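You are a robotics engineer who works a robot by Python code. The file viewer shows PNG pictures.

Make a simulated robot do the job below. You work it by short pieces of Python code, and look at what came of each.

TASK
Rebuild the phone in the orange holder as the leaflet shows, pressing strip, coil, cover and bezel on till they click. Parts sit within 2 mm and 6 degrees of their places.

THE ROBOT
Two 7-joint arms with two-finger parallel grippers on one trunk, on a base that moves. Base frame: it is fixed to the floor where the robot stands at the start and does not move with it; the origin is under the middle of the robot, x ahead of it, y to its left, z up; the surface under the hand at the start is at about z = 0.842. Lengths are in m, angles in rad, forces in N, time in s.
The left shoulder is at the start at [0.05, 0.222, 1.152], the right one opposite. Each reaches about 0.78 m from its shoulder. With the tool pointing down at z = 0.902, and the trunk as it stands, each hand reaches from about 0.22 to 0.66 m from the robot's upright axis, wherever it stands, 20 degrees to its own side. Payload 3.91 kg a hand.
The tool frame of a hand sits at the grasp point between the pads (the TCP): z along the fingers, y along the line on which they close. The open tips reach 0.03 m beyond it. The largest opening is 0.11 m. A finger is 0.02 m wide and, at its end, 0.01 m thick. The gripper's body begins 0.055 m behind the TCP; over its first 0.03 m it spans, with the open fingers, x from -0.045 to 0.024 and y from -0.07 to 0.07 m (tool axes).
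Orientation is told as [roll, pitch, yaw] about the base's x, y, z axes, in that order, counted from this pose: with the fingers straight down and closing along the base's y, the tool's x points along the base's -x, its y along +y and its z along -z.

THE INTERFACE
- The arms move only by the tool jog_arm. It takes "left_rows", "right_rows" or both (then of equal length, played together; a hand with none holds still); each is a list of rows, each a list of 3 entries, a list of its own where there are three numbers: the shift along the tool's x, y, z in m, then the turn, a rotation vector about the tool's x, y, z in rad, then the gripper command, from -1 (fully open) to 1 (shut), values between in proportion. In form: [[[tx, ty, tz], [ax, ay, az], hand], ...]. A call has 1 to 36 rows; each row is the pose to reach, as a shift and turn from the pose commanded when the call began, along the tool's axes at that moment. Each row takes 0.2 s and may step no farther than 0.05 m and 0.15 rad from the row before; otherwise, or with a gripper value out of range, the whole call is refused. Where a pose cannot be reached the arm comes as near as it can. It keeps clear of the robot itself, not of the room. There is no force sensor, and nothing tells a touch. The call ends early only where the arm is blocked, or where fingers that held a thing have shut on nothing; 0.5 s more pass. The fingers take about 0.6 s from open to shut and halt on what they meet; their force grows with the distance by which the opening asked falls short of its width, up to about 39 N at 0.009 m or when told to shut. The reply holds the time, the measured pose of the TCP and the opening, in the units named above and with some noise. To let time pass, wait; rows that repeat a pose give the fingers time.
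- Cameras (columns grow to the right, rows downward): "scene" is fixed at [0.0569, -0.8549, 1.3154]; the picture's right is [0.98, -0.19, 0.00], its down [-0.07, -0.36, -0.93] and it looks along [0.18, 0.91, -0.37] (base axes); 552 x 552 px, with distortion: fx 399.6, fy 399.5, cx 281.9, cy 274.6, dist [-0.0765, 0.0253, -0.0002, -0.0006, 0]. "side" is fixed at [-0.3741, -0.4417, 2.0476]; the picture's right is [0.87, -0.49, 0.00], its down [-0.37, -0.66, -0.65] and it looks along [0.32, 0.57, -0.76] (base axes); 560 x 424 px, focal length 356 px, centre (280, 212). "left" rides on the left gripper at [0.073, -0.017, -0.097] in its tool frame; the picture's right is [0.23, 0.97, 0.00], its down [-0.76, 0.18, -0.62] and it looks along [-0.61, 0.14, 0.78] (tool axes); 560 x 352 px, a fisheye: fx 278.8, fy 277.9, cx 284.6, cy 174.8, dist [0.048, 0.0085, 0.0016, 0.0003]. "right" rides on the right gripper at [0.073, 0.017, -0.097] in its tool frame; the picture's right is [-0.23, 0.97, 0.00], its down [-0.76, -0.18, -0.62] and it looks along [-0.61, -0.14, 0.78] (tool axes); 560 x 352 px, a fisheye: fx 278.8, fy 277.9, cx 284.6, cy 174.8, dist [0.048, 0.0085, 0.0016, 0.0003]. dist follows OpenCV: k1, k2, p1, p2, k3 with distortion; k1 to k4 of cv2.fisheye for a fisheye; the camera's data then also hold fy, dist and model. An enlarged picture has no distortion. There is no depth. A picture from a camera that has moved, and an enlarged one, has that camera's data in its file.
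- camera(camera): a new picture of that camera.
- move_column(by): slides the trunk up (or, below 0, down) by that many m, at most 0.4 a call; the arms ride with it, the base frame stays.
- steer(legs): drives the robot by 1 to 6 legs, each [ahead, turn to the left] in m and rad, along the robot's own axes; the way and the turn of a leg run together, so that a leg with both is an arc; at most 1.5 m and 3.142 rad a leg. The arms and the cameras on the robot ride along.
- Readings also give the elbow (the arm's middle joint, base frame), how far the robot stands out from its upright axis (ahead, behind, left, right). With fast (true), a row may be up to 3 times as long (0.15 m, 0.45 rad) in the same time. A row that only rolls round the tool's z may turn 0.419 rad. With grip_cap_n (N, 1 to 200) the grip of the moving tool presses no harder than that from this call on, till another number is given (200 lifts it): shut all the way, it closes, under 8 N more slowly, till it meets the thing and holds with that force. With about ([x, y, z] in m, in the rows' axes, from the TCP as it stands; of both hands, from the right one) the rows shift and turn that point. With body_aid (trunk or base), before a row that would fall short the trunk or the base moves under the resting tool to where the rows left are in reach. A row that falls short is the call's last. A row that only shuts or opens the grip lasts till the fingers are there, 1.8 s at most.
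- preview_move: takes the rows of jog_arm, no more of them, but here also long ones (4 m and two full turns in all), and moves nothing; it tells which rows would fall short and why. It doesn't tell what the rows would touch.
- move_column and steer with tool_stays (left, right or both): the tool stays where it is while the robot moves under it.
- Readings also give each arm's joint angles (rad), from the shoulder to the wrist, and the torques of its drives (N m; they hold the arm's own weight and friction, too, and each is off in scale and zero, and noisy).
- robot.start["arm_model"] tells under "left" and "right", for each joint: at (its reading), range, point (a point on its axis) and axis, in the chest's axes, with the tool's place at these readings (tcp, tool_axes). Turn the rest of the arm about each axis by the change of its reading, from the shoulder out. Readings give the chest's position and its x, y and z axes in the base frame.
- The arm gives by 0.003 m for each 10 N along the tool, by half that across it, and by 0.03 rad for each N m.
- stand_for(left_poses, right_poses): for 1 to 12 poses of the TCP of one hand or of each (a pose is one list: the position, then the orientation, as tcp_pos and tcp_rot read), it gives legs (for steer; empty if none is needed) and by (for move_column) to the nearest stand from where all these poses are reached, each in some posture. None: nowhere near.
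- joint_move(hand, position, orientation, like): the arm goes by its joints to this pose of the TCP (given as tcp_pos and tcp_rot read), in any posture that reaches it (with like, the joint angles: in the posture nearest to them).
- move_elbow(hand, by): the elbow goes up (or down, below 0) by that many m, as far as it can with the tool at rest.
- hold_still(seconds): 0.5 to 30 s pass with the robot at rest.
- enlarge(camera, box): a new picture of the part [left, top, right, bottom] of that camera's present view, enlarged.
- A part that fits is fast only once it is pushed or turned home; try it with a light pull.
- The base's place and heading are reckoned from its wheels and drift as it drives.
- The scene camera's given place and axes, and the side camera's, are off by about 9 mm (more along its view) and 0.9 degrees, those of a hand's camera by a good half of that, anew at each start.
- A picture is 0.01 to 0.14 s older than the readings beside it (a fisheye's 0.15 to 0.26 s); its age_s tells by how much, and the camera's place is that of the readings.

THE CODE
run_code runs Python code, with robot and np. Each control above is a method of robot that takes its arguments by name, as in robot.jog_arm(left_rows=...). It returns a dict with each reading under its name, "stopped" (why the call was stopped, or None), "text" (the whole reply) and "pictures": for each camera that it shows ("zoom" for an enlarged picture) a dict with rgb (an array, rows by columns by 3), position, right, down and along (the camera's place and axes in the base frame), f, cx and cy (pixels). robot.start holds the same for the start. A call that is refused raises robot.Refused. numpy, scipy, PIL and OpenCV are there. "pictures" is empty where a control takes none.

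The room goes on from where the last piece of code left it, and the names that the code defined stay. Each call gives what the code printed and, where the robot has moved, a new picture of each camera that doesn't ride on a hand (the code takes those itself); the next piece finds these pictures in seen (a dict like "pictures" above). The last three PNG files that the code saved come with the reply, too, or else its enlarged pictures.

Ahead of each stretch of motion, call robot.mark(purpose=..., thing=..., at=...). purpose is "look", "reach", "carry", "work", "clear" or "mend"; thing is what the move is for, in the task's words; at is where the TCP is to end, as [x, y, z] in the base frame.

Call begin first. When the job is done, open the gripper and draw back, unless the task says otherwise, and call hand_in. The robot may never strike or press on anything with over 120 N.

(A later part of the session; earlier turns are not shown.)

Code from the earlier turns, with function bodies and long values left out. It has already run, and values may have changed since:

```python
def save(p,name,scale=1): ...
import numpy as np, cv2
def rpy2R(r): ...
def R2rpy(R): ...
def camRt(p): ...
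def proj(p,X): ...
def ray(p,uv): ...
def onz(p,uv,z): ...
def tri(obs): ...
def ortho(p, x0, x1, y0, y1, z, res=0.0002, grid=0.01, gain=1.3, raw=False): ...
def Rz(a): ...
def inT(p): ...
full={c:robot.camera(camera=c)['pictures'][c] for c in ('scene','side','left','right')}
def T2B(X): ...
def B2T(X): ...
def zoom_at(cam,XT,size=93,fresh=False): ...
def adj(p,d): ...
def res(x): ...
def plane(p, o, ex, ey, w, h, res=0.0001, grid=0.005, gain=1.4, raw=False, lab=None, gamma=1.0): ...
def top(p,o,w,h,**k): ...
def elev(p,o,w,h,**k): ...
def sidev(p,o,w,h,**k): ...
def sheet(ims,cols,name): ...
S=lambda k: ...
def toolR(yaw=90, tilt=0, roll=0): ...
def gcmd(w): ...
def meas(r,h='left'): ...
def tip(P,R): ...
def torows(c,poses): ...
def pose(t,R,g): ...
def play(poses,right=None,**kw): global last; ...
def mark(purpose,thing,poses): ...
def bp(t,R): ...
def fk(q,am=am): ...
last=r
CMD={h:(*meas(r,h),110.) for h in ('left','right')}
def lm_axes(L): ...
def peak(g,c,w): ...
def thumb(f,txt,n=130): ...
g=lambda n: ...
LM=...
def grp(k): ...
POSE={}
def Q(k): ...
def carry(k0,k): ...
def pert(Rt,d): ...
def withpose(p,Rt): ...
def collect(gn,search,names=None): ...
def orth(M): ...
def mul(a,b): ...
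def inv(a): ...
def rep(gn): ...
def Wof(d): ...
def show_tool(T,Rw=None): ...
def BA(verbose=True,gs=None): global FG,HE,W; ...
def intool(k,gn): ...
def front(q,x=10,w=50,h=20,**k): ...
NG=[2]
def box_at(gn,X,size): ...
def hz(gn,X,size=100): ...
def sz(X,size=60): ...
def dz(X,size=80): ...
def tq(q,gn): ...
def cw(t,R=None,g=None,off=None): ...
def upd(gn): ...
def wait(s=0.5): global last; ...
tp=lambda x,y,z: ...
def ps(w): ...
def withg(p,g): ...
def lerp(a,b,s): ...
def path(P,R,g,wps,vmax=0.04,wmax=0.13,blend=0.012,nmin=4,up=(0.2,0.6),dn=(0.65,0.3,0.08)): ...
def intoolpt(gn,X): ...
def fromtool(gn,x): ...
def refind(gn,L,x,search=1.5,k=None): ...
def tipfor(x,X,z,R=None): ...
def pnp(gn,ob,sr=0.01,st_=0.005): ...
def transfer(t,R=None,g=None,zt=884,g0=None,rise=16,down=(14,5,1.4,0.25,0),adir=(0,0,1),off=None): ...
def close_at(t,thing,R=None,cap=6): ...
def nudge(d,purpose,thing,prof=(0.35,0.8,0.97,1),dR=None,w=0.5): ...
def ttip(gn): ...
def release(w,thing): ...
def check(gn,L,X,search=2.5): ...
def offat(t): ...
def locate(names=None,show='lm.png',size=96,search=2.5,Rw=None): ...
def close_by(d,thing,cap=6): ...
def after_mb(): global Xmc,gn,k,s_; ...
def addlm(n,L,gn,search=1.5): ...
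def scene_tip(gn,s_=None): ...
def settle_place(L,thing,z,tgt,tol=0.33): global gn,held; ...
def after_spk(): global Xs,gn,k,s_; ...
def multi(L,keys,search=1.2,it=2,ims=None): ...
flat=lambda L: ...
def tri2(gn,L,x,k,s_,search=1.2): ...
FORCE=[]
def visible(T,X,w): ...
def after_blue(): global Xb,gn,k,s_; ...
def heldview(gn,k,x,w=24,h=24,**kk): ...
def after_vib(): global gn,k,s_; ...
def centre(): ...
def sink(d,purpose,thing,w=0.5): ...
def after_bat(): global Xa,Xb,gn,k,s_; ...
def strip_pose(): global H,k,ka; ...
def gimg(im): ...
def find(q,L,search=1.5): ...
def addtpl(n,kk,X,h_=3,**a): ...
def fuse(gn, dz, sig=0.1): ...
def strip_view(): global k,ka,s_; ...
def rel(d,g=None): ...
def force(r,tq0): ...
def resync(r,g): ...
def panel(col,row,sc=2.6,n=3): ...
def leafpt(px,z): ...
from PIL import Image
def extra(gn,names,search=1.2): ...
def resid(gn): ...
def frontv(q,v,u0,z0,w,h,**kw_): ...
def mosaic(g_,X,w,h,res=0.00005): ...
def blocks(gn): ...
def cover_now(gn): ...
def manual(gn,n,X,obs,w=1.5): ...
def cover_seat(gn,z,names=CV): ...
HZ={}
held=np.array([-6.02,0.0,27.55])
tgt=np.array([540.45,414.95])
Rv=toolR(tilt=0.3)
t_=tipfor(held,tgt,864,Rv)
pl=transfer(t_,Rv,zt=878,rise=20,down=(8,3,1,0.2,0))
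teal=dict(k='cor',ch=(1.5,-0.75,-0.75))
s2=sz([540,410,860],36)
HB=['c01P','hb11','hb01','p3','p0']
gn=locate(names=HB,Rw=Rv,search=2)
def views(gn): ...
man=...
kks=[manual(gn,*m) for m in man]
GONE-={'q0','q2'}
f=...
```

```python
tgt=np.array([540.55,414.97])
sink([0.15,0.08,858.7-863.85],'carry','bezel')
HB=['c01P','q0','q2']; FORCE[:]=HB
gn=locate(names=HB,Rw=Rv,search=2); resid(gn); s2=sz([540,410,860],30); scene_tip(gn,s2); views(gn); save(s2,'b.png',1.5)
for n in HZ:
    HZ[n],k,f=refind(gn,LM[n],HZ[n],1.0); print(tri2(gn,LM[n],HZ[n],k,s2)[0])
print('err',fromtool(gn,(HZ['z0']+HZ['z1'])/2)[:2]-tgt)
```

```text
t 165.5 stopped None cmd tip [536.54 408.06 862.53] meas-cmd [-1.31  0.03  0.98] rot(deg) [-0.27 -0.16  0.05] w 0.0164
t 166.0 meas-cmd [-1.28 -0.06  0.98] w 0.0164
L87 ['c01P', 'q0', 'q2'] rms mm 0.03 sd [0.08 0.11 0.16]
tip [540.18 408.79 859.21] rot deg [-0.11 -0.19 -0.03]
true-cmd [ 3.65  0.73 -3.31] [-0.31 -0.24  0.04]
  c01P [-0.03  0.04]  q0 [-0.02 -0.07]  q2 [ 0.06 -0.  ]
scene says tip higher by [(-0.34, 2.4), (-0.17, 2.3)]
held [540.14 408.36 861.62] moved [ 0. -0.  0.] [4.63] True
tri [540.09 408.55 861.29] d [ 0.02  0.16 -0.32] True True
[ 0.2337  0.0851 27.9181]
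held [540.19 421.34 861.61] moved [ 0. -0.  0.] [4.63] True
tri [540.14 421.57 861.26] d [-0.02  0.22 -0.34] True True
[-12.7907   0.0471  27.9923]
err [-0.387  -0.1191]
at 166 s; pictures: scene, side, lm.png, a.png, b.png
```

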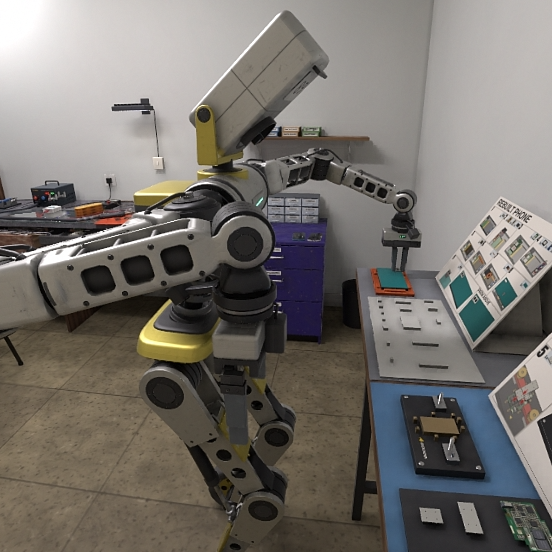

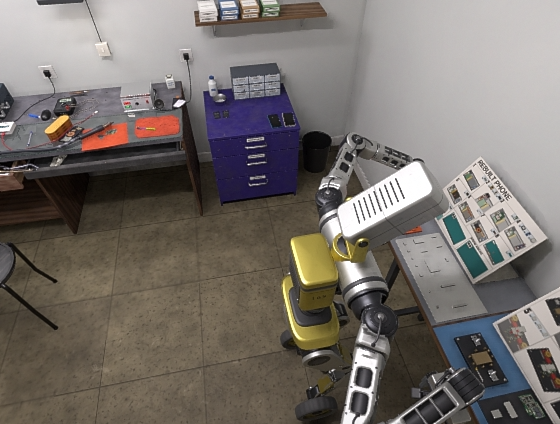

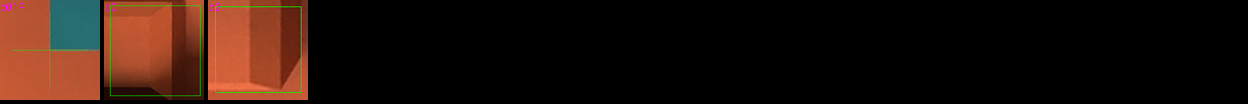

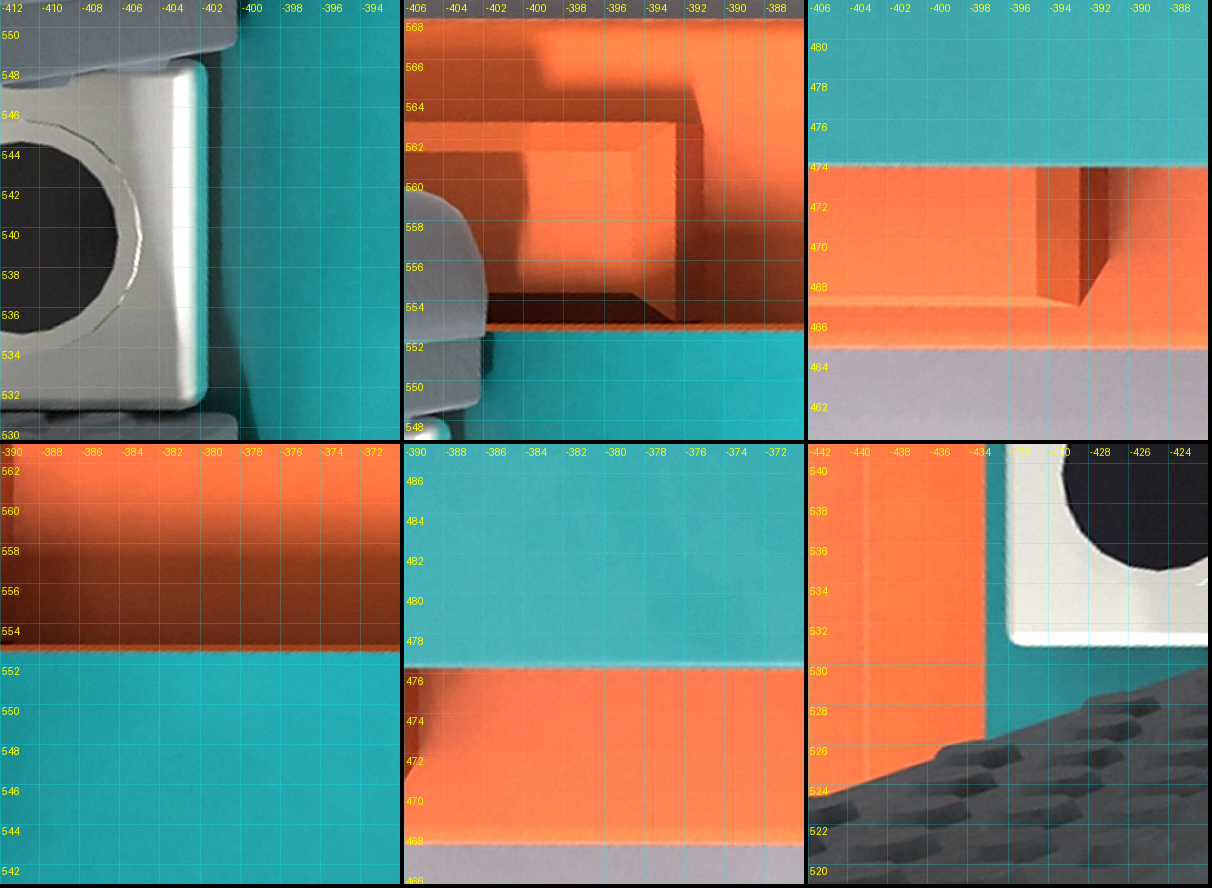

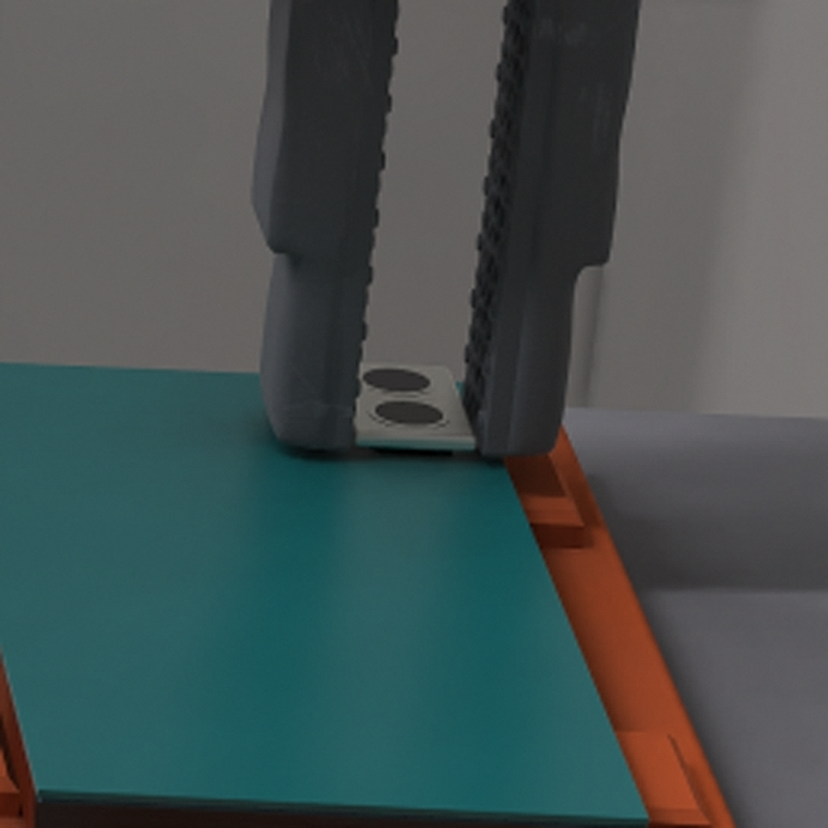

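```python
nudge([0.35,0,-0.45],'carry','bezel')
gn=locate(names=HB,Rw=Rv,search=2,show=None); resid(gn); s2=sz([540,410,860],30); scene_tip(gn,s2); save(s2,'b.png',1.5)
for n in HZ:
    HZ[n],k,f=refind(gn,LM[n],HZ[n],1.0); print(tri2(gn,LM[n],HZ[n],k,s2)[0])
print('err',fromtool(gn,(HZ['z0']+HZ['z1'])/2)[:2]-tgt)
```

```text
t 166.9 stopped None cmd tip [536.89 408.06 862.08] meas-cmd [-0.11 -0.51 -0.37] rot(deg) [-0.27 -0.16  0.05] w 0.0164
t 167.4 meas-cmd [-0.02 -0.48 -0.47] w 0.0164
L88 ['c01P', 'q0', 'q2'] rms mm 0.027 sd [0.08 0.1  0.15]
tip [541.13 408.49 858.63] rot deg [-0.05 -0.21  0.02]
true-cmd [ 4.24  0.43 -3.44] [-0.25 -0.26  0.09]
  c01P [-0.03  0.03]  q0 [-0.01 -0.02]  q2 [ 0.08 -0.04]
scene says tip higher by [(-0.39, 2.1), (-0.45, 2.2)]
held [541.07 408.06 861.04] moved [-0.01  0.    0.  ] [4.63] True
tri [541.02 408.27 860.67] d [ 0.01  0.18 -0.37] True True
[ 0.2078  0.1007 27.961 ]
held [541.11 421.03 861.04] moved [-0.01  0.    0.  ] [4.63] True
tri [541.05 421.28 860.68] d [-0.01  0.22 -0.36] True False
[-12.8024   0.0599  28.0086]
err [ 0.5399 -0.4247]
at 167 s; pictures: scene, side, b.png
```

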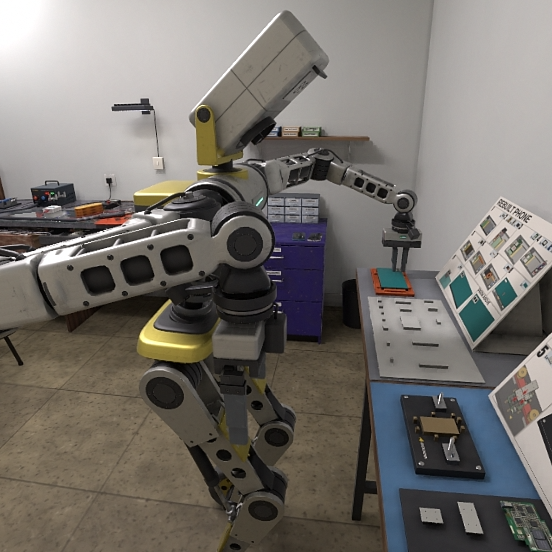

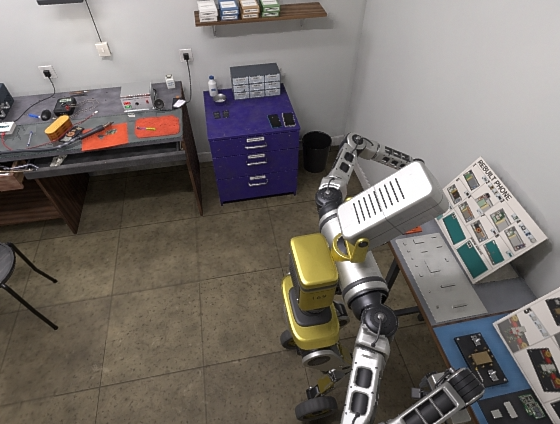

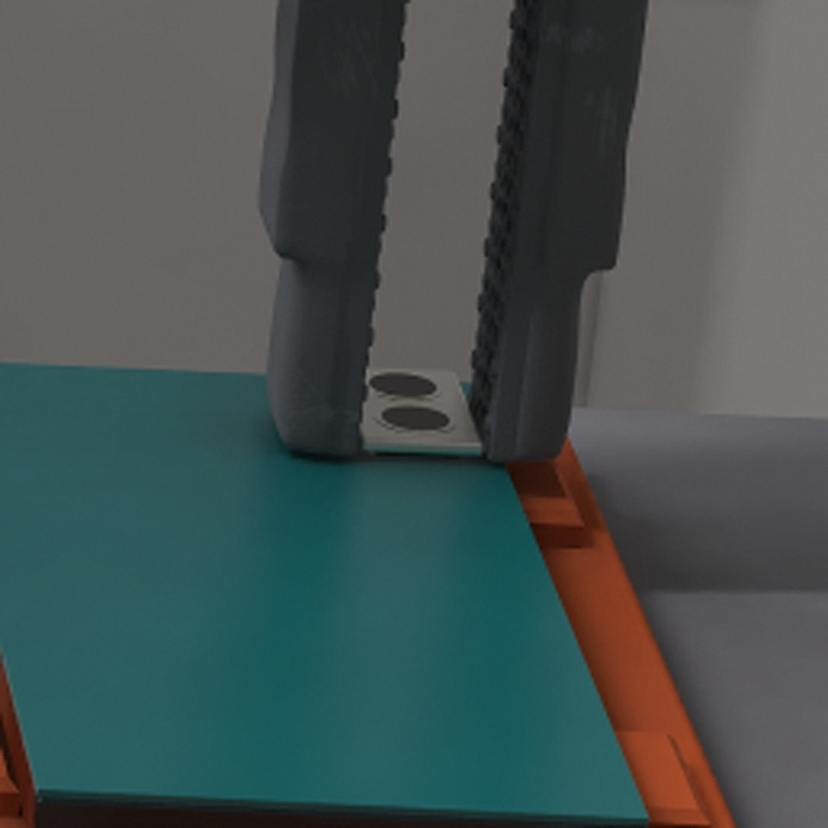

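```python
nudge([-0.35,0.15,0],'carry','bezel',prof=(0.5,0.9,1))
gn=locate(names=HB,Rw=Rv,search=2,show=None); resid(gn); s2=sz([540,410,860],30); scene_tip(gn,s2)
for n in HZ:
    HZ[n],k,f=refind(gn,LM[n],HZ[n],1.0); print(tri2(gn,LM[n],HZ[n],k,s2)[0])
print('err',fromtool(gn,(HZ['z0']+HZ['z1'])/2)[:2]-tgt)
```

```text
t 168.2 stopped None cmd tip [536.54 408.21 862.08] meas-cmd [-0.81 -0.82  0.13] rot(deg) [-0.27 -0.28  0.05] w 0.0164
t 168.7 meas-cmd [-0.81 -0.69 -0.37] w 0.0164
L89 ['c01P', 'q0', 'q2'] rms mm 0.034 sd [0.08 0.1  0.16]
tip [540.52 408.69 857.86] rot deg [-0.12 -0.2   0.03]
true-cmd [ 3.98  0.48 -4.21] [-0.32 -0.25  0.1 ]
  c01P [-0.04  0.02]  q0 [ 0.   -0.04]  q2 [0.09 0.01]
scene says tip higher by [(-0.49, 1.9), (0.07, 2.0)]
held [540.49 408.27 860.27] moved [0.03 0.   0.  ] [4.63] True
tri [540.44 408.47 859.92] d [ 0.02  0.17 -0.35] True True
[ 0.2173  0.0684 27.9401]
held [540.53 421.24 860.25] moved [0.03 0.   0.  ] [4.62] True
tri [540.48 421.47 859.92] d [-0.01  0.2  -0.33] True False
[-12.7857   0.021   27.9823]
err [-0.0404 -0.2147]
at 169 s; pictures: scene, side, 1075_zoom.png, 1076_zoom.png, 1077_zoom.png
```

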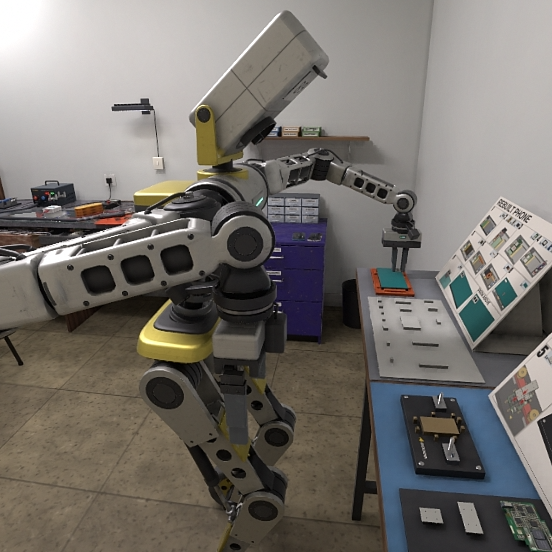

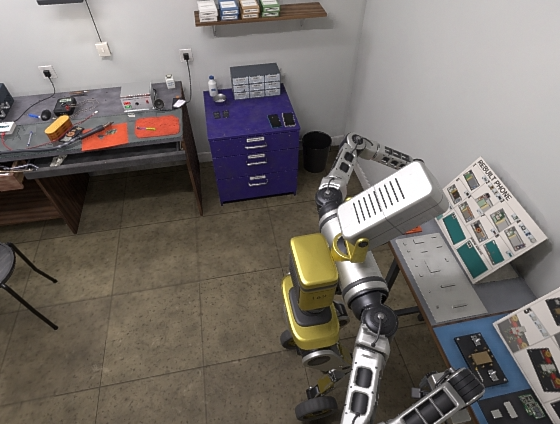

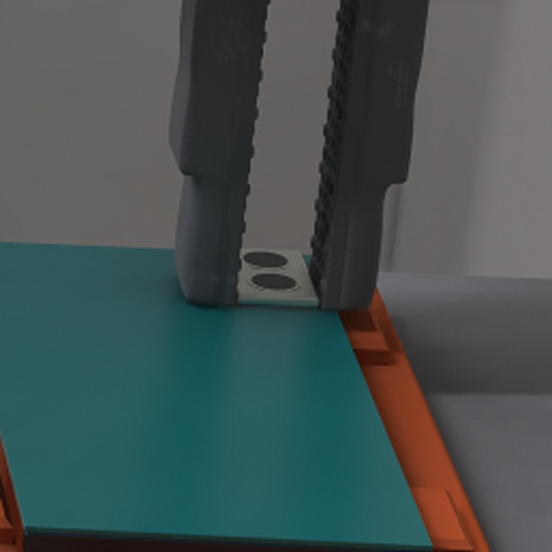

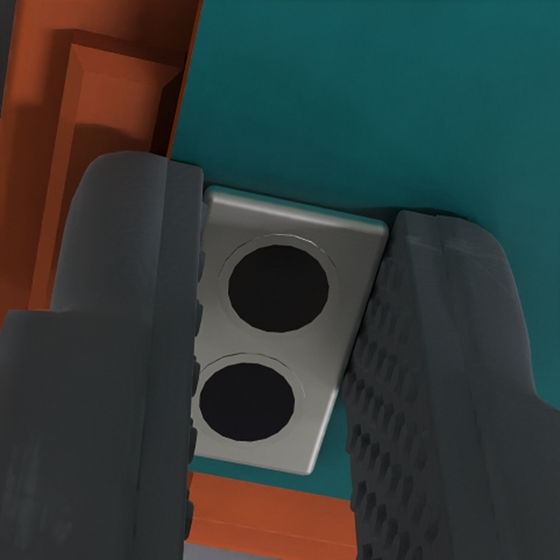

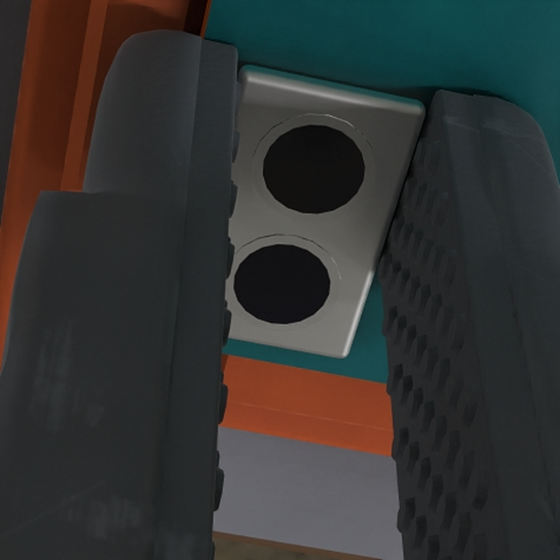

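```python
release(22,'bezel'); wait(0.5)
def bezel_now(gn,z):
    s2=sz([540,412,860],20); k=hz(gn,[540.5,415,z],96) if gn else None
    for n,v in (('z0',408.47),('z1',421.47)):
        L=dict(LM[n],X=np.array([540.5,v,z])); f2=find(s2,L,1.8); ray=L['X']+f2['d']-POSE['S'][1]*1000
        print(n,'scene only z',round(z-f2['d'][1]*ray[2]/ray[1],2),'u',round(540.5+f2['d'][0]-f2['d'][1]*ray[0]/ray[1],2),f2['ok'],end=' ')
        f=find(Q(k),L,1.2) if gn else None
        if f and f['ok']: print('tri',np.round(tri([(Q(k),f['uv']),(s2,f2['uv'])])[0]*1000,2))
        else: print()
    save(s2,'b.png',1.5); return s2
gn=locate(names=HB,Rw=Rv,search=2,show=None); resid(gn); sB0=bezel_now(gn,860)
```

```text
t 169.3 stopped None cmd tip [536.54 408.21 862.08] meas-cmd [-0.65 -1.14 -0.37] rot(deg) [-0.04 -0.11  0.05] w 0.0215
t 169.8 meas-cmd [-0.65 -1.14 -0.37] w 0.0215
L90 ['c01P', 'q0', 'q2'] rms mm 0.049 sd [0.08 0.12 0.19]
tip [540.73 408.01 858.08] rot deg [ 0.08 -0.26 -0.01]
true-cmd [ 4.19 -0.2  -4.  ] [-0.12 -0.31  0.06]
  c01P [-0.07 -0.02]  q0 [0.03 0.  ]  q2 [0.11 0.04]
z0 scene only z 859.66 u 540.55 True tri [540.5  408.59 859.64]
z1 scene only z 859.67 u 540.48 True tri [540.48 421.7  859.6 ]
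at 170 s; pictures: scene, side, b.png
```

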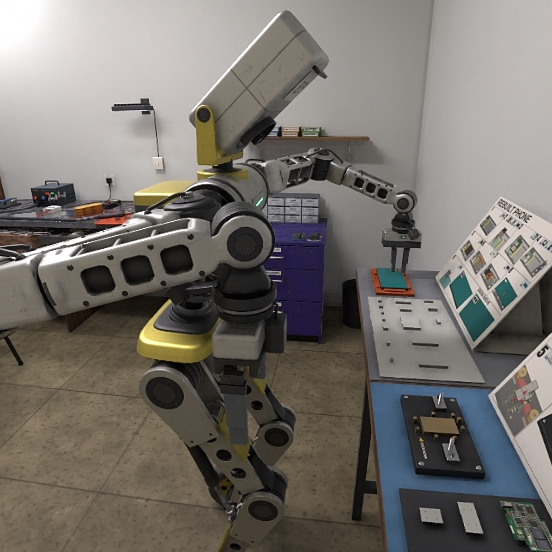

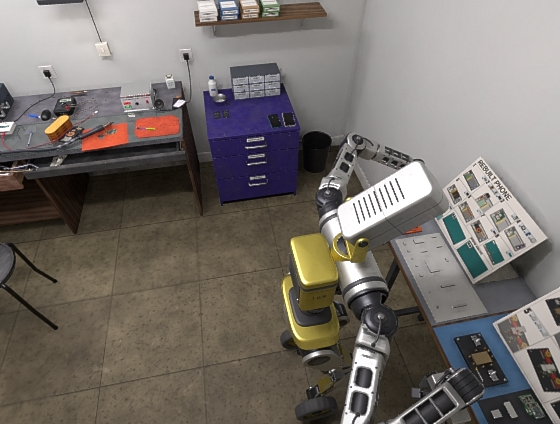

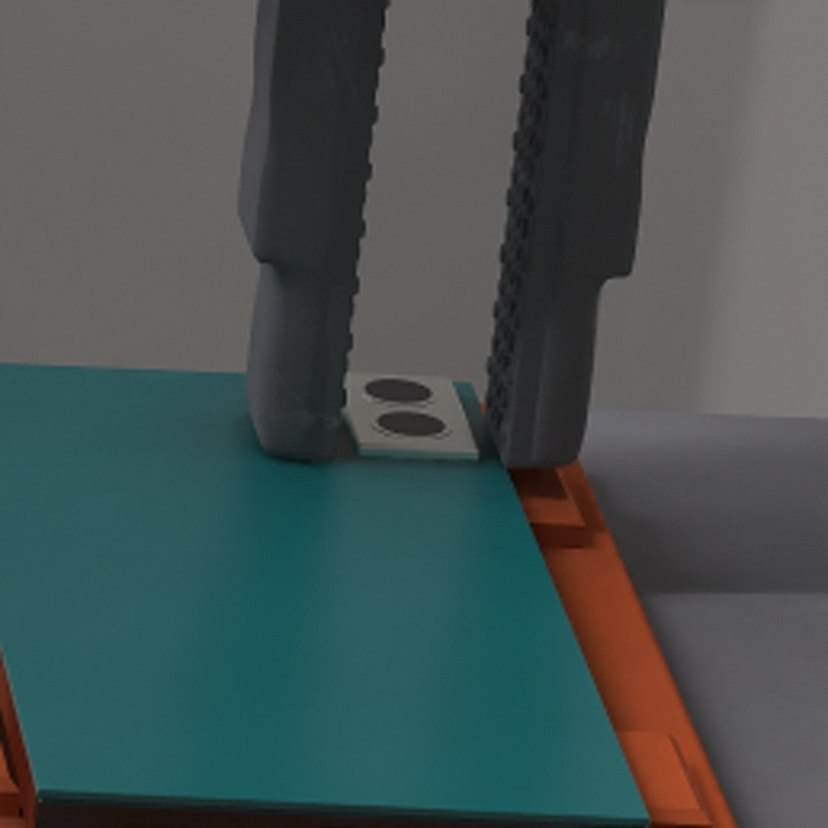

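```python
d=np.array([0,6.4,0])
pl=[rel([0,0,2]),rel([0,0,5.5]),rel(d*0.3+[0,0,7],0),rel(d*0.7+[0,0,7],0),rel(d+[0,0,6.3],0),rel(d+[0,0,5.2],0),rel(d+[0,0,4],0)]
mark('reach','bezel',pl); play(pl,grip_cap_n=20)
tq0=np.array(last['left_joint torques'])
pl=[rel([0,0,-h]) for h in (1.5,3.5,6,8.5,11,12.8,13.8,14)]
mark('work','bezel',pl); play(pl); force(last,tq0)
gn=locate(names=HB,Rw=Rv,search=2,show=None); resid(gn)
s2=sz([540,412,860],20); save(s2,'b.png',1.5); save(Q(hz(gn,[540.5,408,859],110)),'a.png',1.5)
```

```text
t 171.5 stopped None cmd tip [536.54 414.61 866.08] meas-cmd [-0.03 -0.92 -1.07] rot(deg) [-0.27 -0.11 -0.01] w 0.0
t 173.3 stopped None cmd tip [536.54 414.61 852.08] meas-cmd [-0.89 -1.18 11.53] rot(deg) [-0.16 -0.28 -0.13] w 0.0
force by hand (robot axes) [  0.9  -0.4 -19.2] resid [-0.25  0.2   0.4  -0.    0.01  0.93 -0.06]
L91 ['c01P', 'q0', 'q2'] rms mm 0.054 sd [0.08 0.11 0.18]
tip [540.11 414.13 860.26] rot deg [ 0.08 -0.33 -0.04]
true-cmd [ 3.57 -0.47  8.19] [-0.12 -0.38  0.03]
  c01P [-0.06 -0.04]  q0 [ 0.03 -0.03]  q2 [0.05 0.11]
at 173 s; pictures: scene, side, b.png, a.png
```

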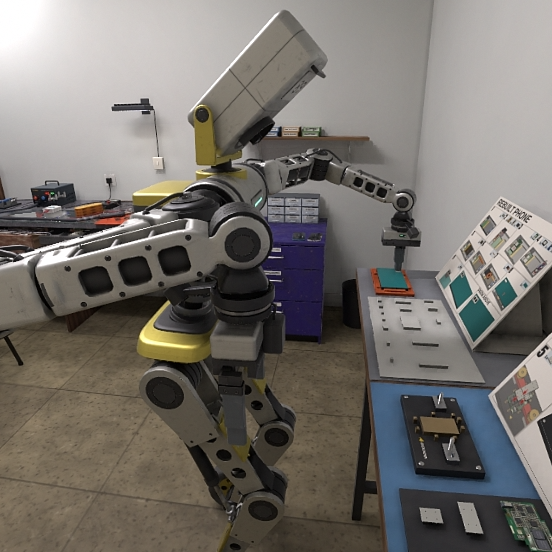

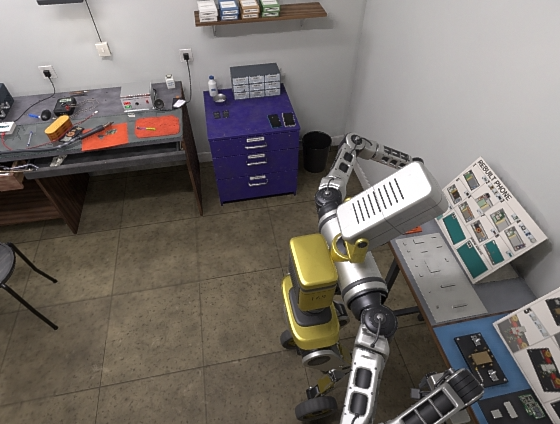

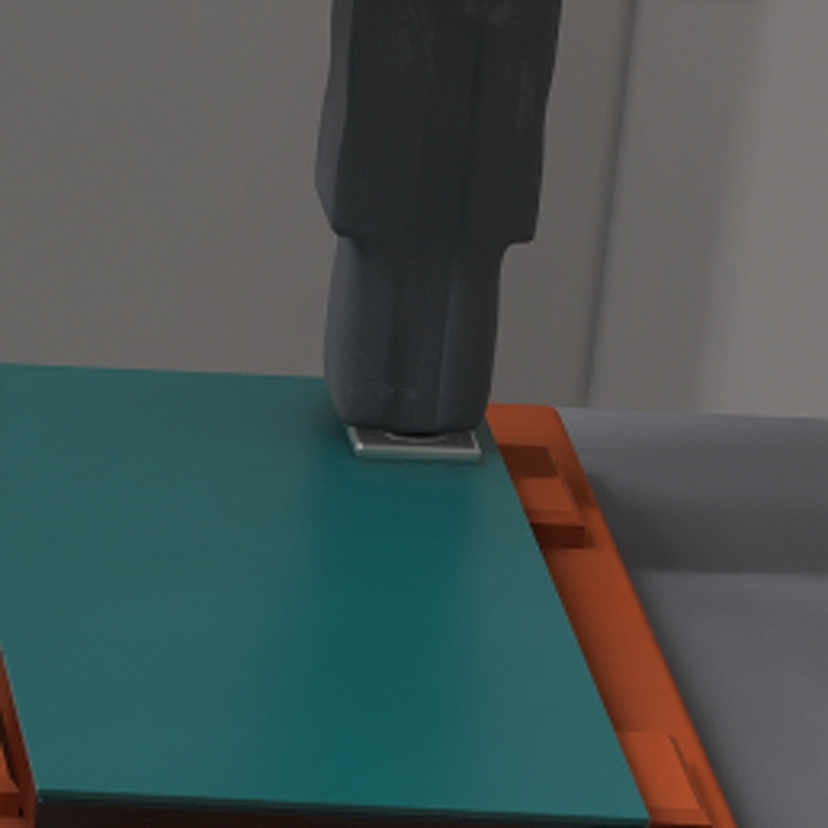

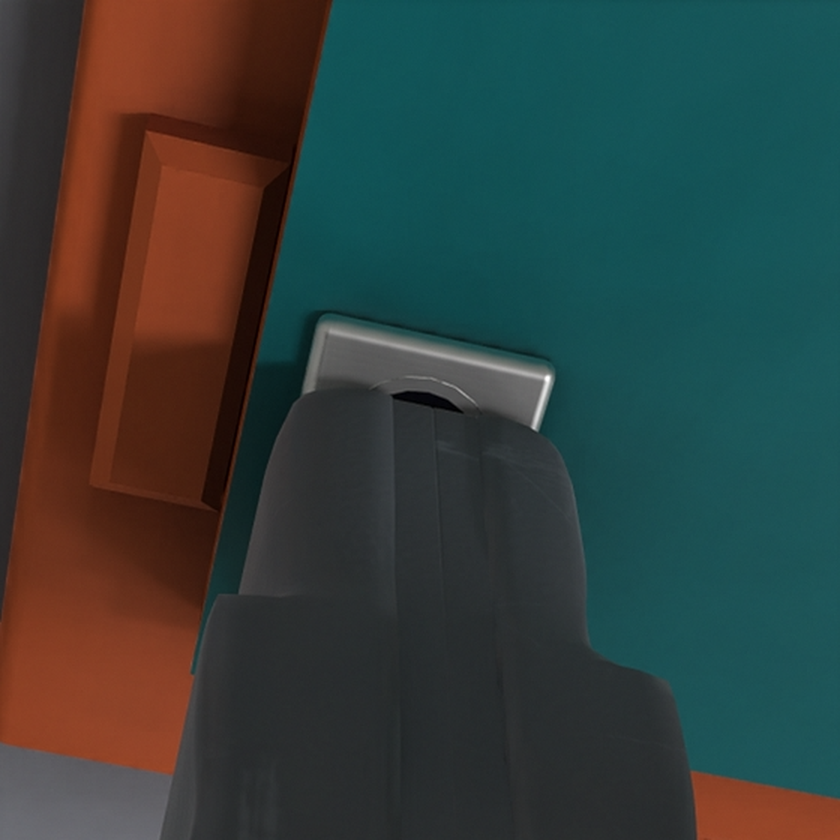

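```python
c=tip(*CMD['left'][:2]); e=np.array([536.55,414.55,861.8])-c
pl=[rel([0,0,2]),rel([0,0,8]),rel([0,0,14]),rel([0,0,16.5]),rel([0,0,17],22),rel([0,0,16.6],22),rel([0,0,15.6],22),rel(e+[0,0,4],22),rel(e+[0,0,1.8],22),rel(e+[0,0,0.4],22),rel(e,22)]
mark('reach','bezel',pl); play(pl,grip_cap_n=20); wait(0.5)
gn=locate(names=HB,Rw=Rv,search=2,show=None); resid(gn); sB1=bezel_now(gn,859.7); scene_tip(gn);
```

```text
t 175.9 stopped None cmd tip [536.55 414.55 861.8 ] meas-cmd [-0.74 -1.12 -0.4 ] rot(deg) [-0.16  0.01  0.05] w 0.0219
t 176.4 meas-cmd [-0.74 -1.12 -0.5 ] w 0.0219
L92 ['c01P', 'q0', 'q2'] rms mm 0.068 sd [0.08 0.1  0.17]
tip [540.59 414.85 857.99] rot deg [-0.09  0.07 -0.11]
true-cmd [ 4.04  0.3  -3.81] [-0.29  0.02 -0.04]
  c01P [-0.13 -0.05]  q0 [ 0.04 -0.01]  q2 [0.03 0.08]
z0 scene only z 859.64 u 540.64 True tri [540.57 408.4  859.69]
z1 scene only z 859.66 u 540.61 True tri [540.57 421.45 859.69]
scene says tip higher by [(-0.55, 1.8), (-0.46, 2.5)]
at 176 s; pictures: scene, side, b.png
```

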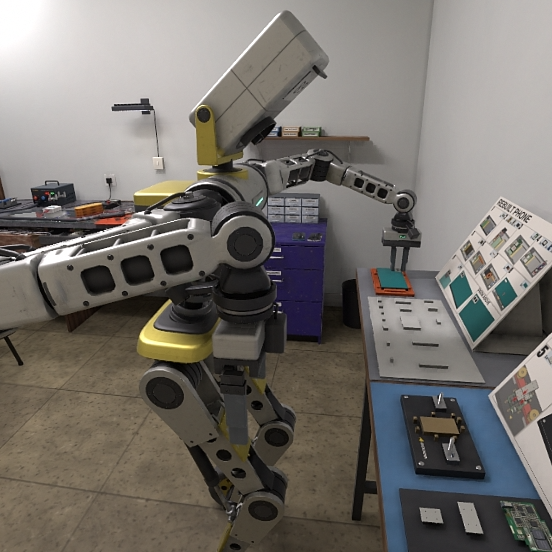

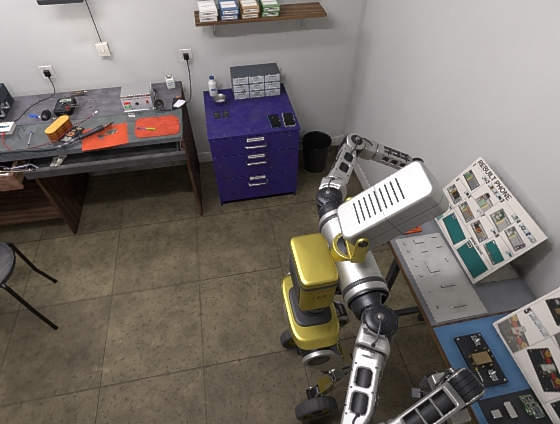

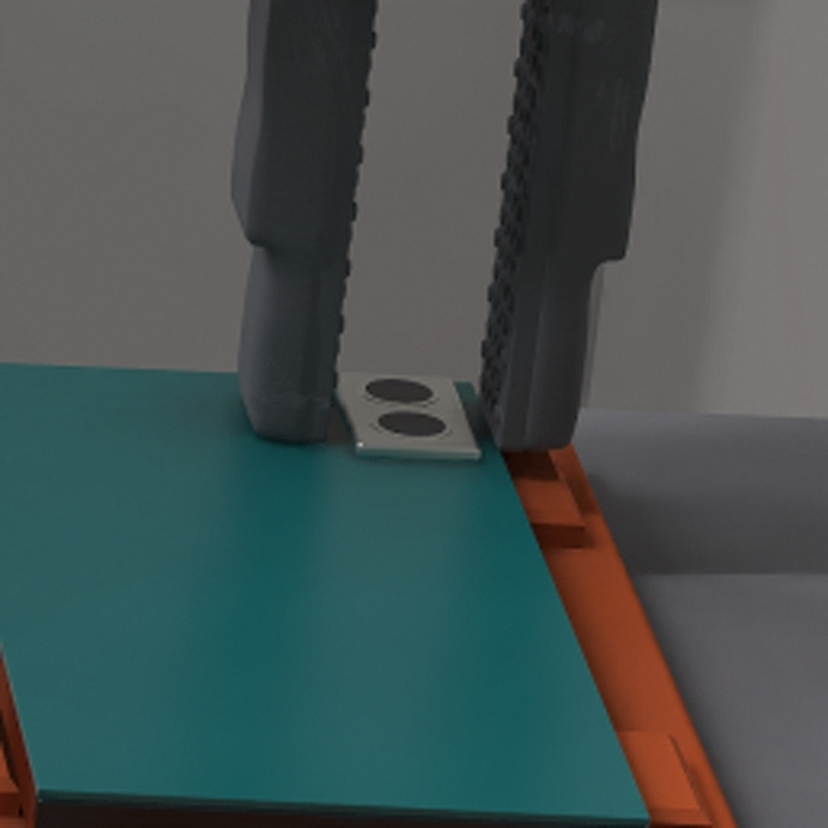

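```python
sA=sz([514,355,858],56); sA2=sz([540,412,860],20)
close_by([0,0,0],'bezel',cap=2)
kA=Q(hz(gn,[540.5,412,859],110))
nudge([0,0,2.2],'work','bezel',prof=(0.15,0.45,0.8,0.97,1))
sC=sz([514,355,858],56); sC2=bezel_now(None,860.5); kC=Q(hz(gn,[540.5,412,859],110))
sheet([Image.fromarray(q['rgb']) for q in (sA2,sC2,kA,kC)],2,'a.png')
cover_seat(gn,857.6,names=[]); sheet([Image.fromarray(q['rgb']) for q in (sA,sC)],2,'c.png')
```

```text
t 177.2 stopped None cmd tip [536.55 414.55 861.8 ] meas-cmd [-0.65 -1.21 -0.4 ] rot(deg) [-0.16 -0.11  0.05] w 0.0165
t 178.4 stopped None cmd tip [536.55 414.55 864.  ] meas-cmd [-0.71 -1.15 -2.3 ] rot(deg) [-0.04  0.01 -0.18] w 0.0165
t 178.9 meas-cmd [-0.71 -1.09 -1.9 ] w 0.0165
z0 scene only z 860.66 u 540.48 False 
z1 scene only z 860.74 u 540.52 True 
top edge z near [np.float64(856.92), np.float64(856.92), np.float64(857.18), np.float64(857.18)] far [np.float64(857.98), np.float64(858.12), np.float64(857.88), np.float64(858.32)]
at 179 s; pictures: scene, side, a.png, b.png, c.png
```

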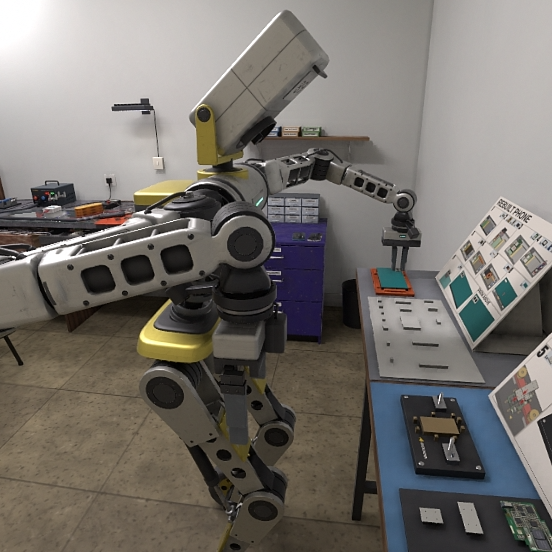

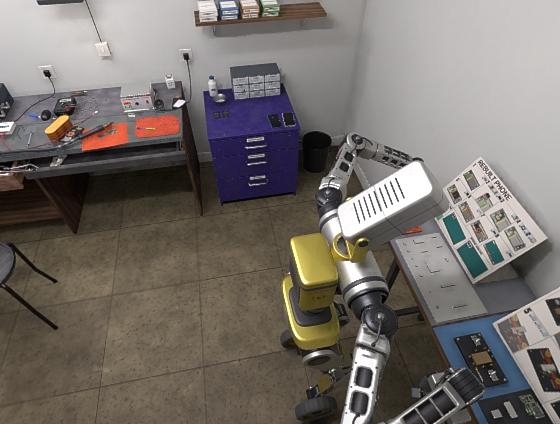

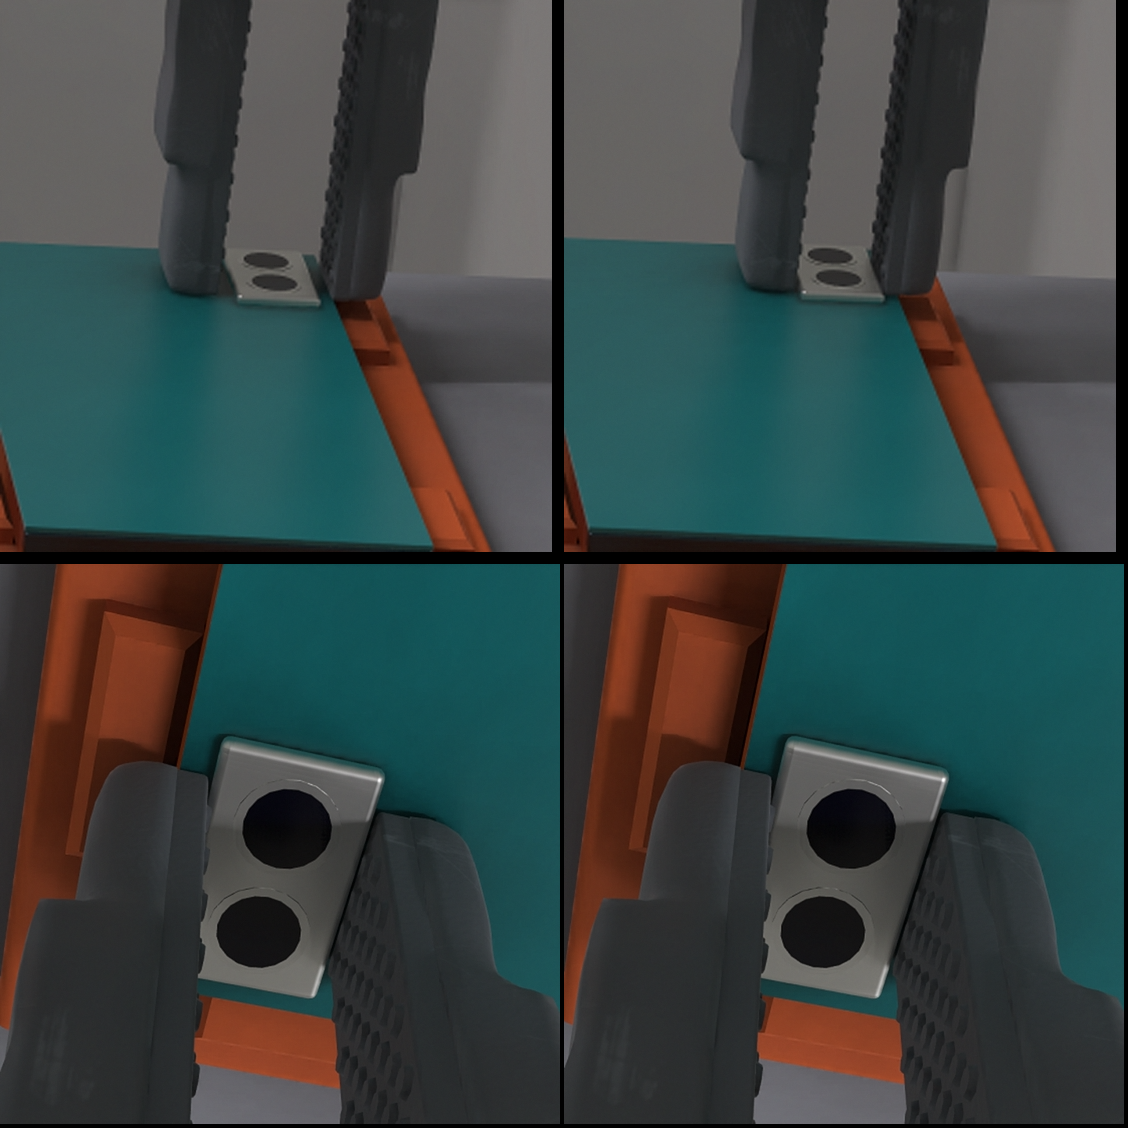

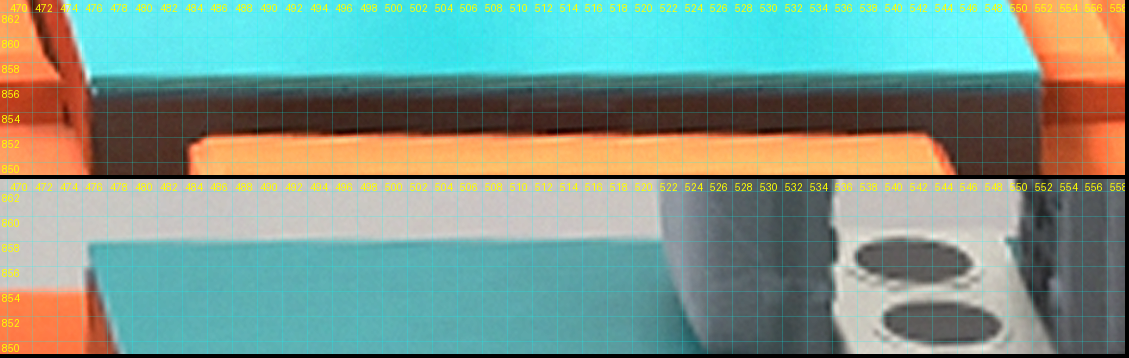

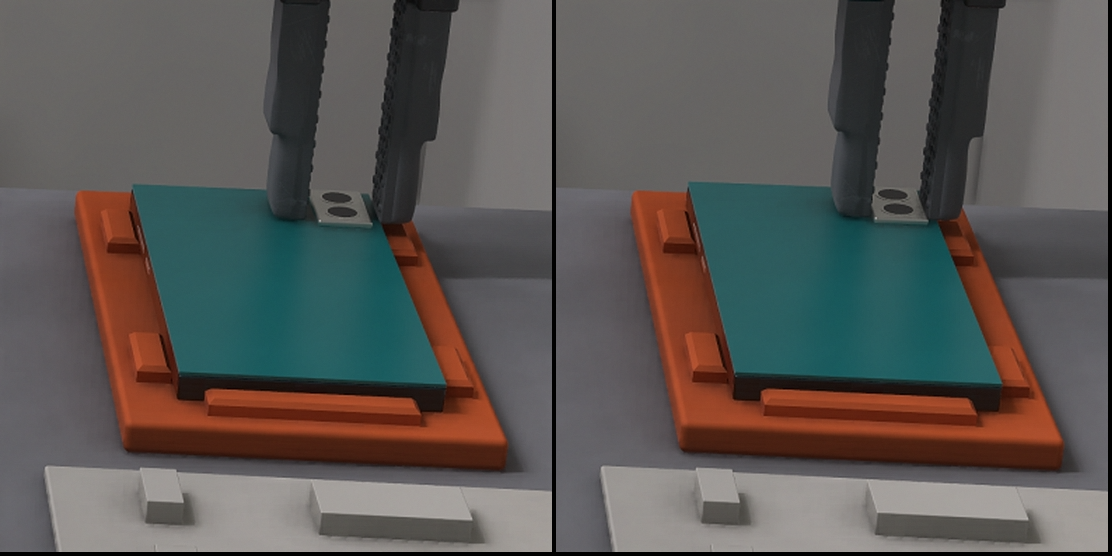

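```python
ims=[plane(q,np.array([476.2,385,853])/1000,[0,-1,0],[0,0,1],0.11,0.016,res=0.0001,grid=0.002,gain=2.2) for q in (sA,sC)]
sheet([Image.fromarray(q['rgb'][170:300,100:200]).resize((500,650),Image.LANCZOS) for q in (sA,sC)],2,'a.png')
def shift(a,b,box):
    l,t,r,bm=box; A=cv2.resize(a[t:bm,l:r].astype('float32').mean(2),None,fx=8,fy=8,interpolation=cv2.INTER_CUBIC); B=cv2.resize(b[t-5:bm+5,l-5:r+5].astype('float32').mean(2),None,fx=8,fy=8,interpolation=cv2.INTER_CUBIC)
    m=cv2.matchTemplate(B,A,cv2.TM_CCOEFF_NORMED); j,i=np.unravel_index(np.argmax(m),m.shape); return (i-40)/8,(j-40)/8,round(float(m.max()),2)
print('buttons',shift(sA['rgb'],sC['rgb'],(137,222,153,275)),'cover corner',shift(sA['rgb'],sC['rgb'],(126,178,150,190)))
save(sz([478,400,853],22),'b.png',1.6)
```

```text
buttons (np.float64(0.0), np.float64(-1.375), 0.97) cover corner (np.float64(-0.125), np.float64(-2.5), 0.99)
at 179 s; pictures: a.png, b.png
```

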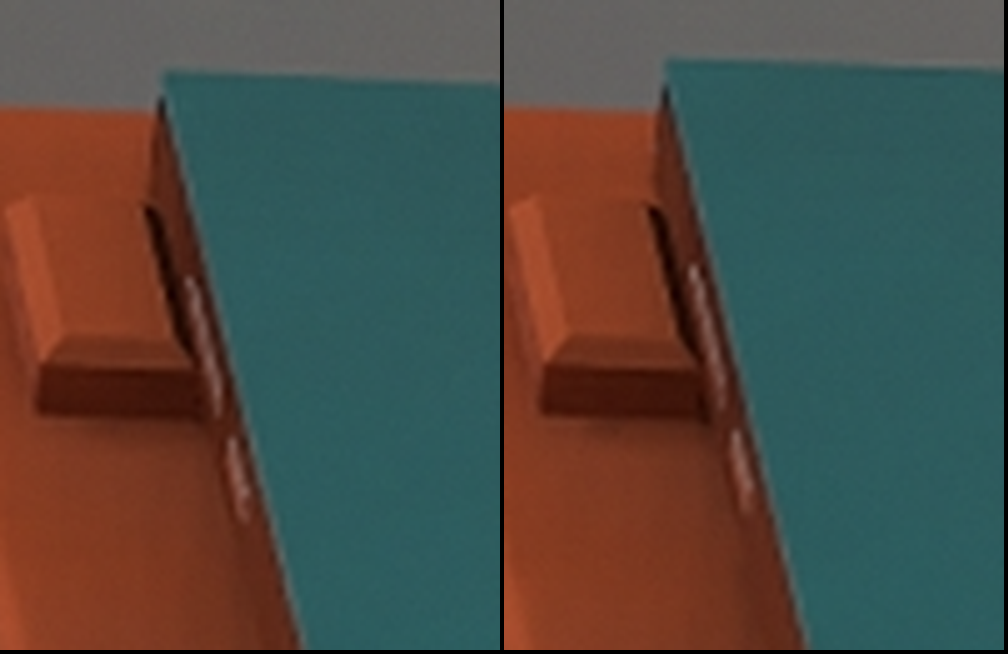

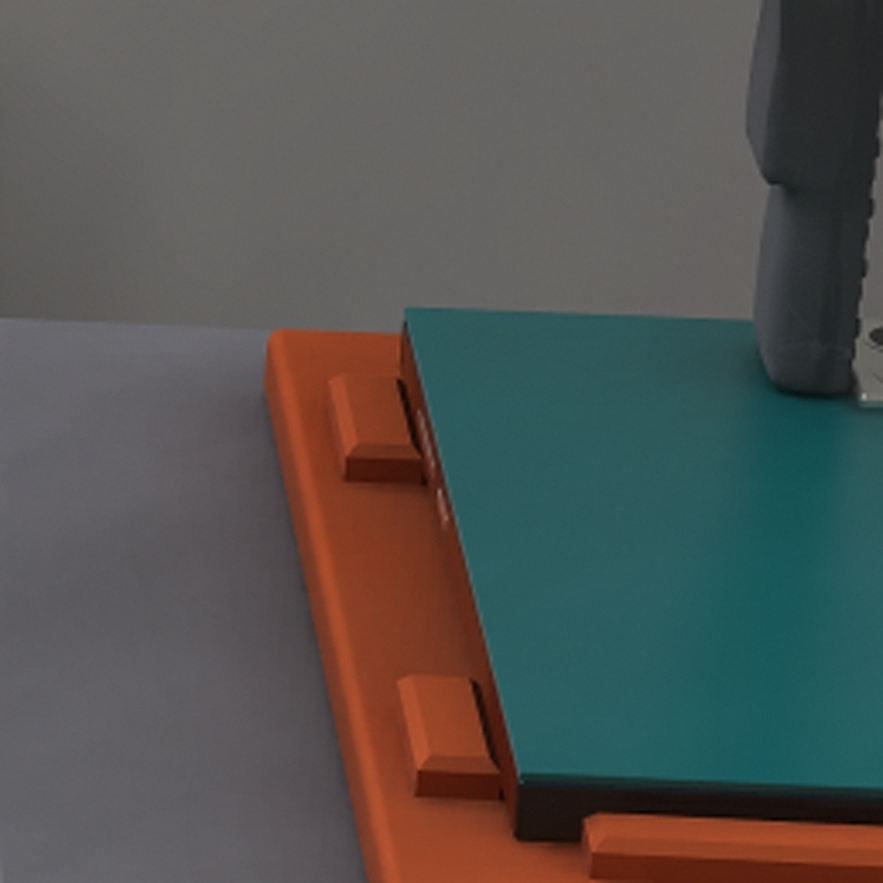

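```python
nudge([0,0,-2.4],'work','bezel',prof=(0.25,0.6,0.85,0.97,1),w=0)
release(26,'bezel')
c=CMD['left']; t0=tip(*c[:2])
pl=path(*c,[(t0+[0,0,25],None,26),(t0+[-25,0,75],None,70),(t0+[-90,5,130],None,70)],up=(0.1,0.35,0.7),dn=(0.7,0.4,0.15))
print(robot.preview_move(left_rows=torows(CMD['left'],pl))['text'][:200])
mark('clear','phone',pl); play(pl,grip_cap_n=200); wait(0.5)
sE2=bezel_now(None,859.7); cover_seat(gn,857.1,names=[])
sE=sz([514,355,858],56); save(sE,'c.png',2)
Image.fromarray(robot.camera(camera='left')['pictures']['left']['rgb']).resize((1120,704)).save('a.png')
```

```text
t 180.0 stopped None cmd tip [536.55 414.55 861.6 ] meas-cmd [ 0.94  0.93 -0.1 ] rot(deg) [-0.1  -0.05 -0.07] w 0.0165
t 180.6 stopped None cmd tip [536.55 414.55 861.6 ] meas-cmd [ 0.69  0.87 -0.3 ] rot(deg) [-0.1   0.06 -0.07] w 0.0258
every row is in reach
t 182.7 stopped None cmd tip [446.55 419.55 991.6 ] meas-cmd [-0.82 -0.37  0.4 ] rot(deg) [-0.1   0.06 -0.07] w 0.0697
t 183.2 meas-cmd [-0.91 -0.41  0.5 ] w 0.0697
z0 scene only z 859.7 u 540.18 True 
z1 scene only z 859.73 u 540.15 False 
top edge z near [np.float64(856.98), np.float64(856.98), np.float64(857.08), np.float64(857.12)] far [np.float64(857.02), np.float64(857.18), np.float64(856.98), np.float64(857.18)]
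at 183 s; pictures: scene, side, b.png, c.png, a.png
```

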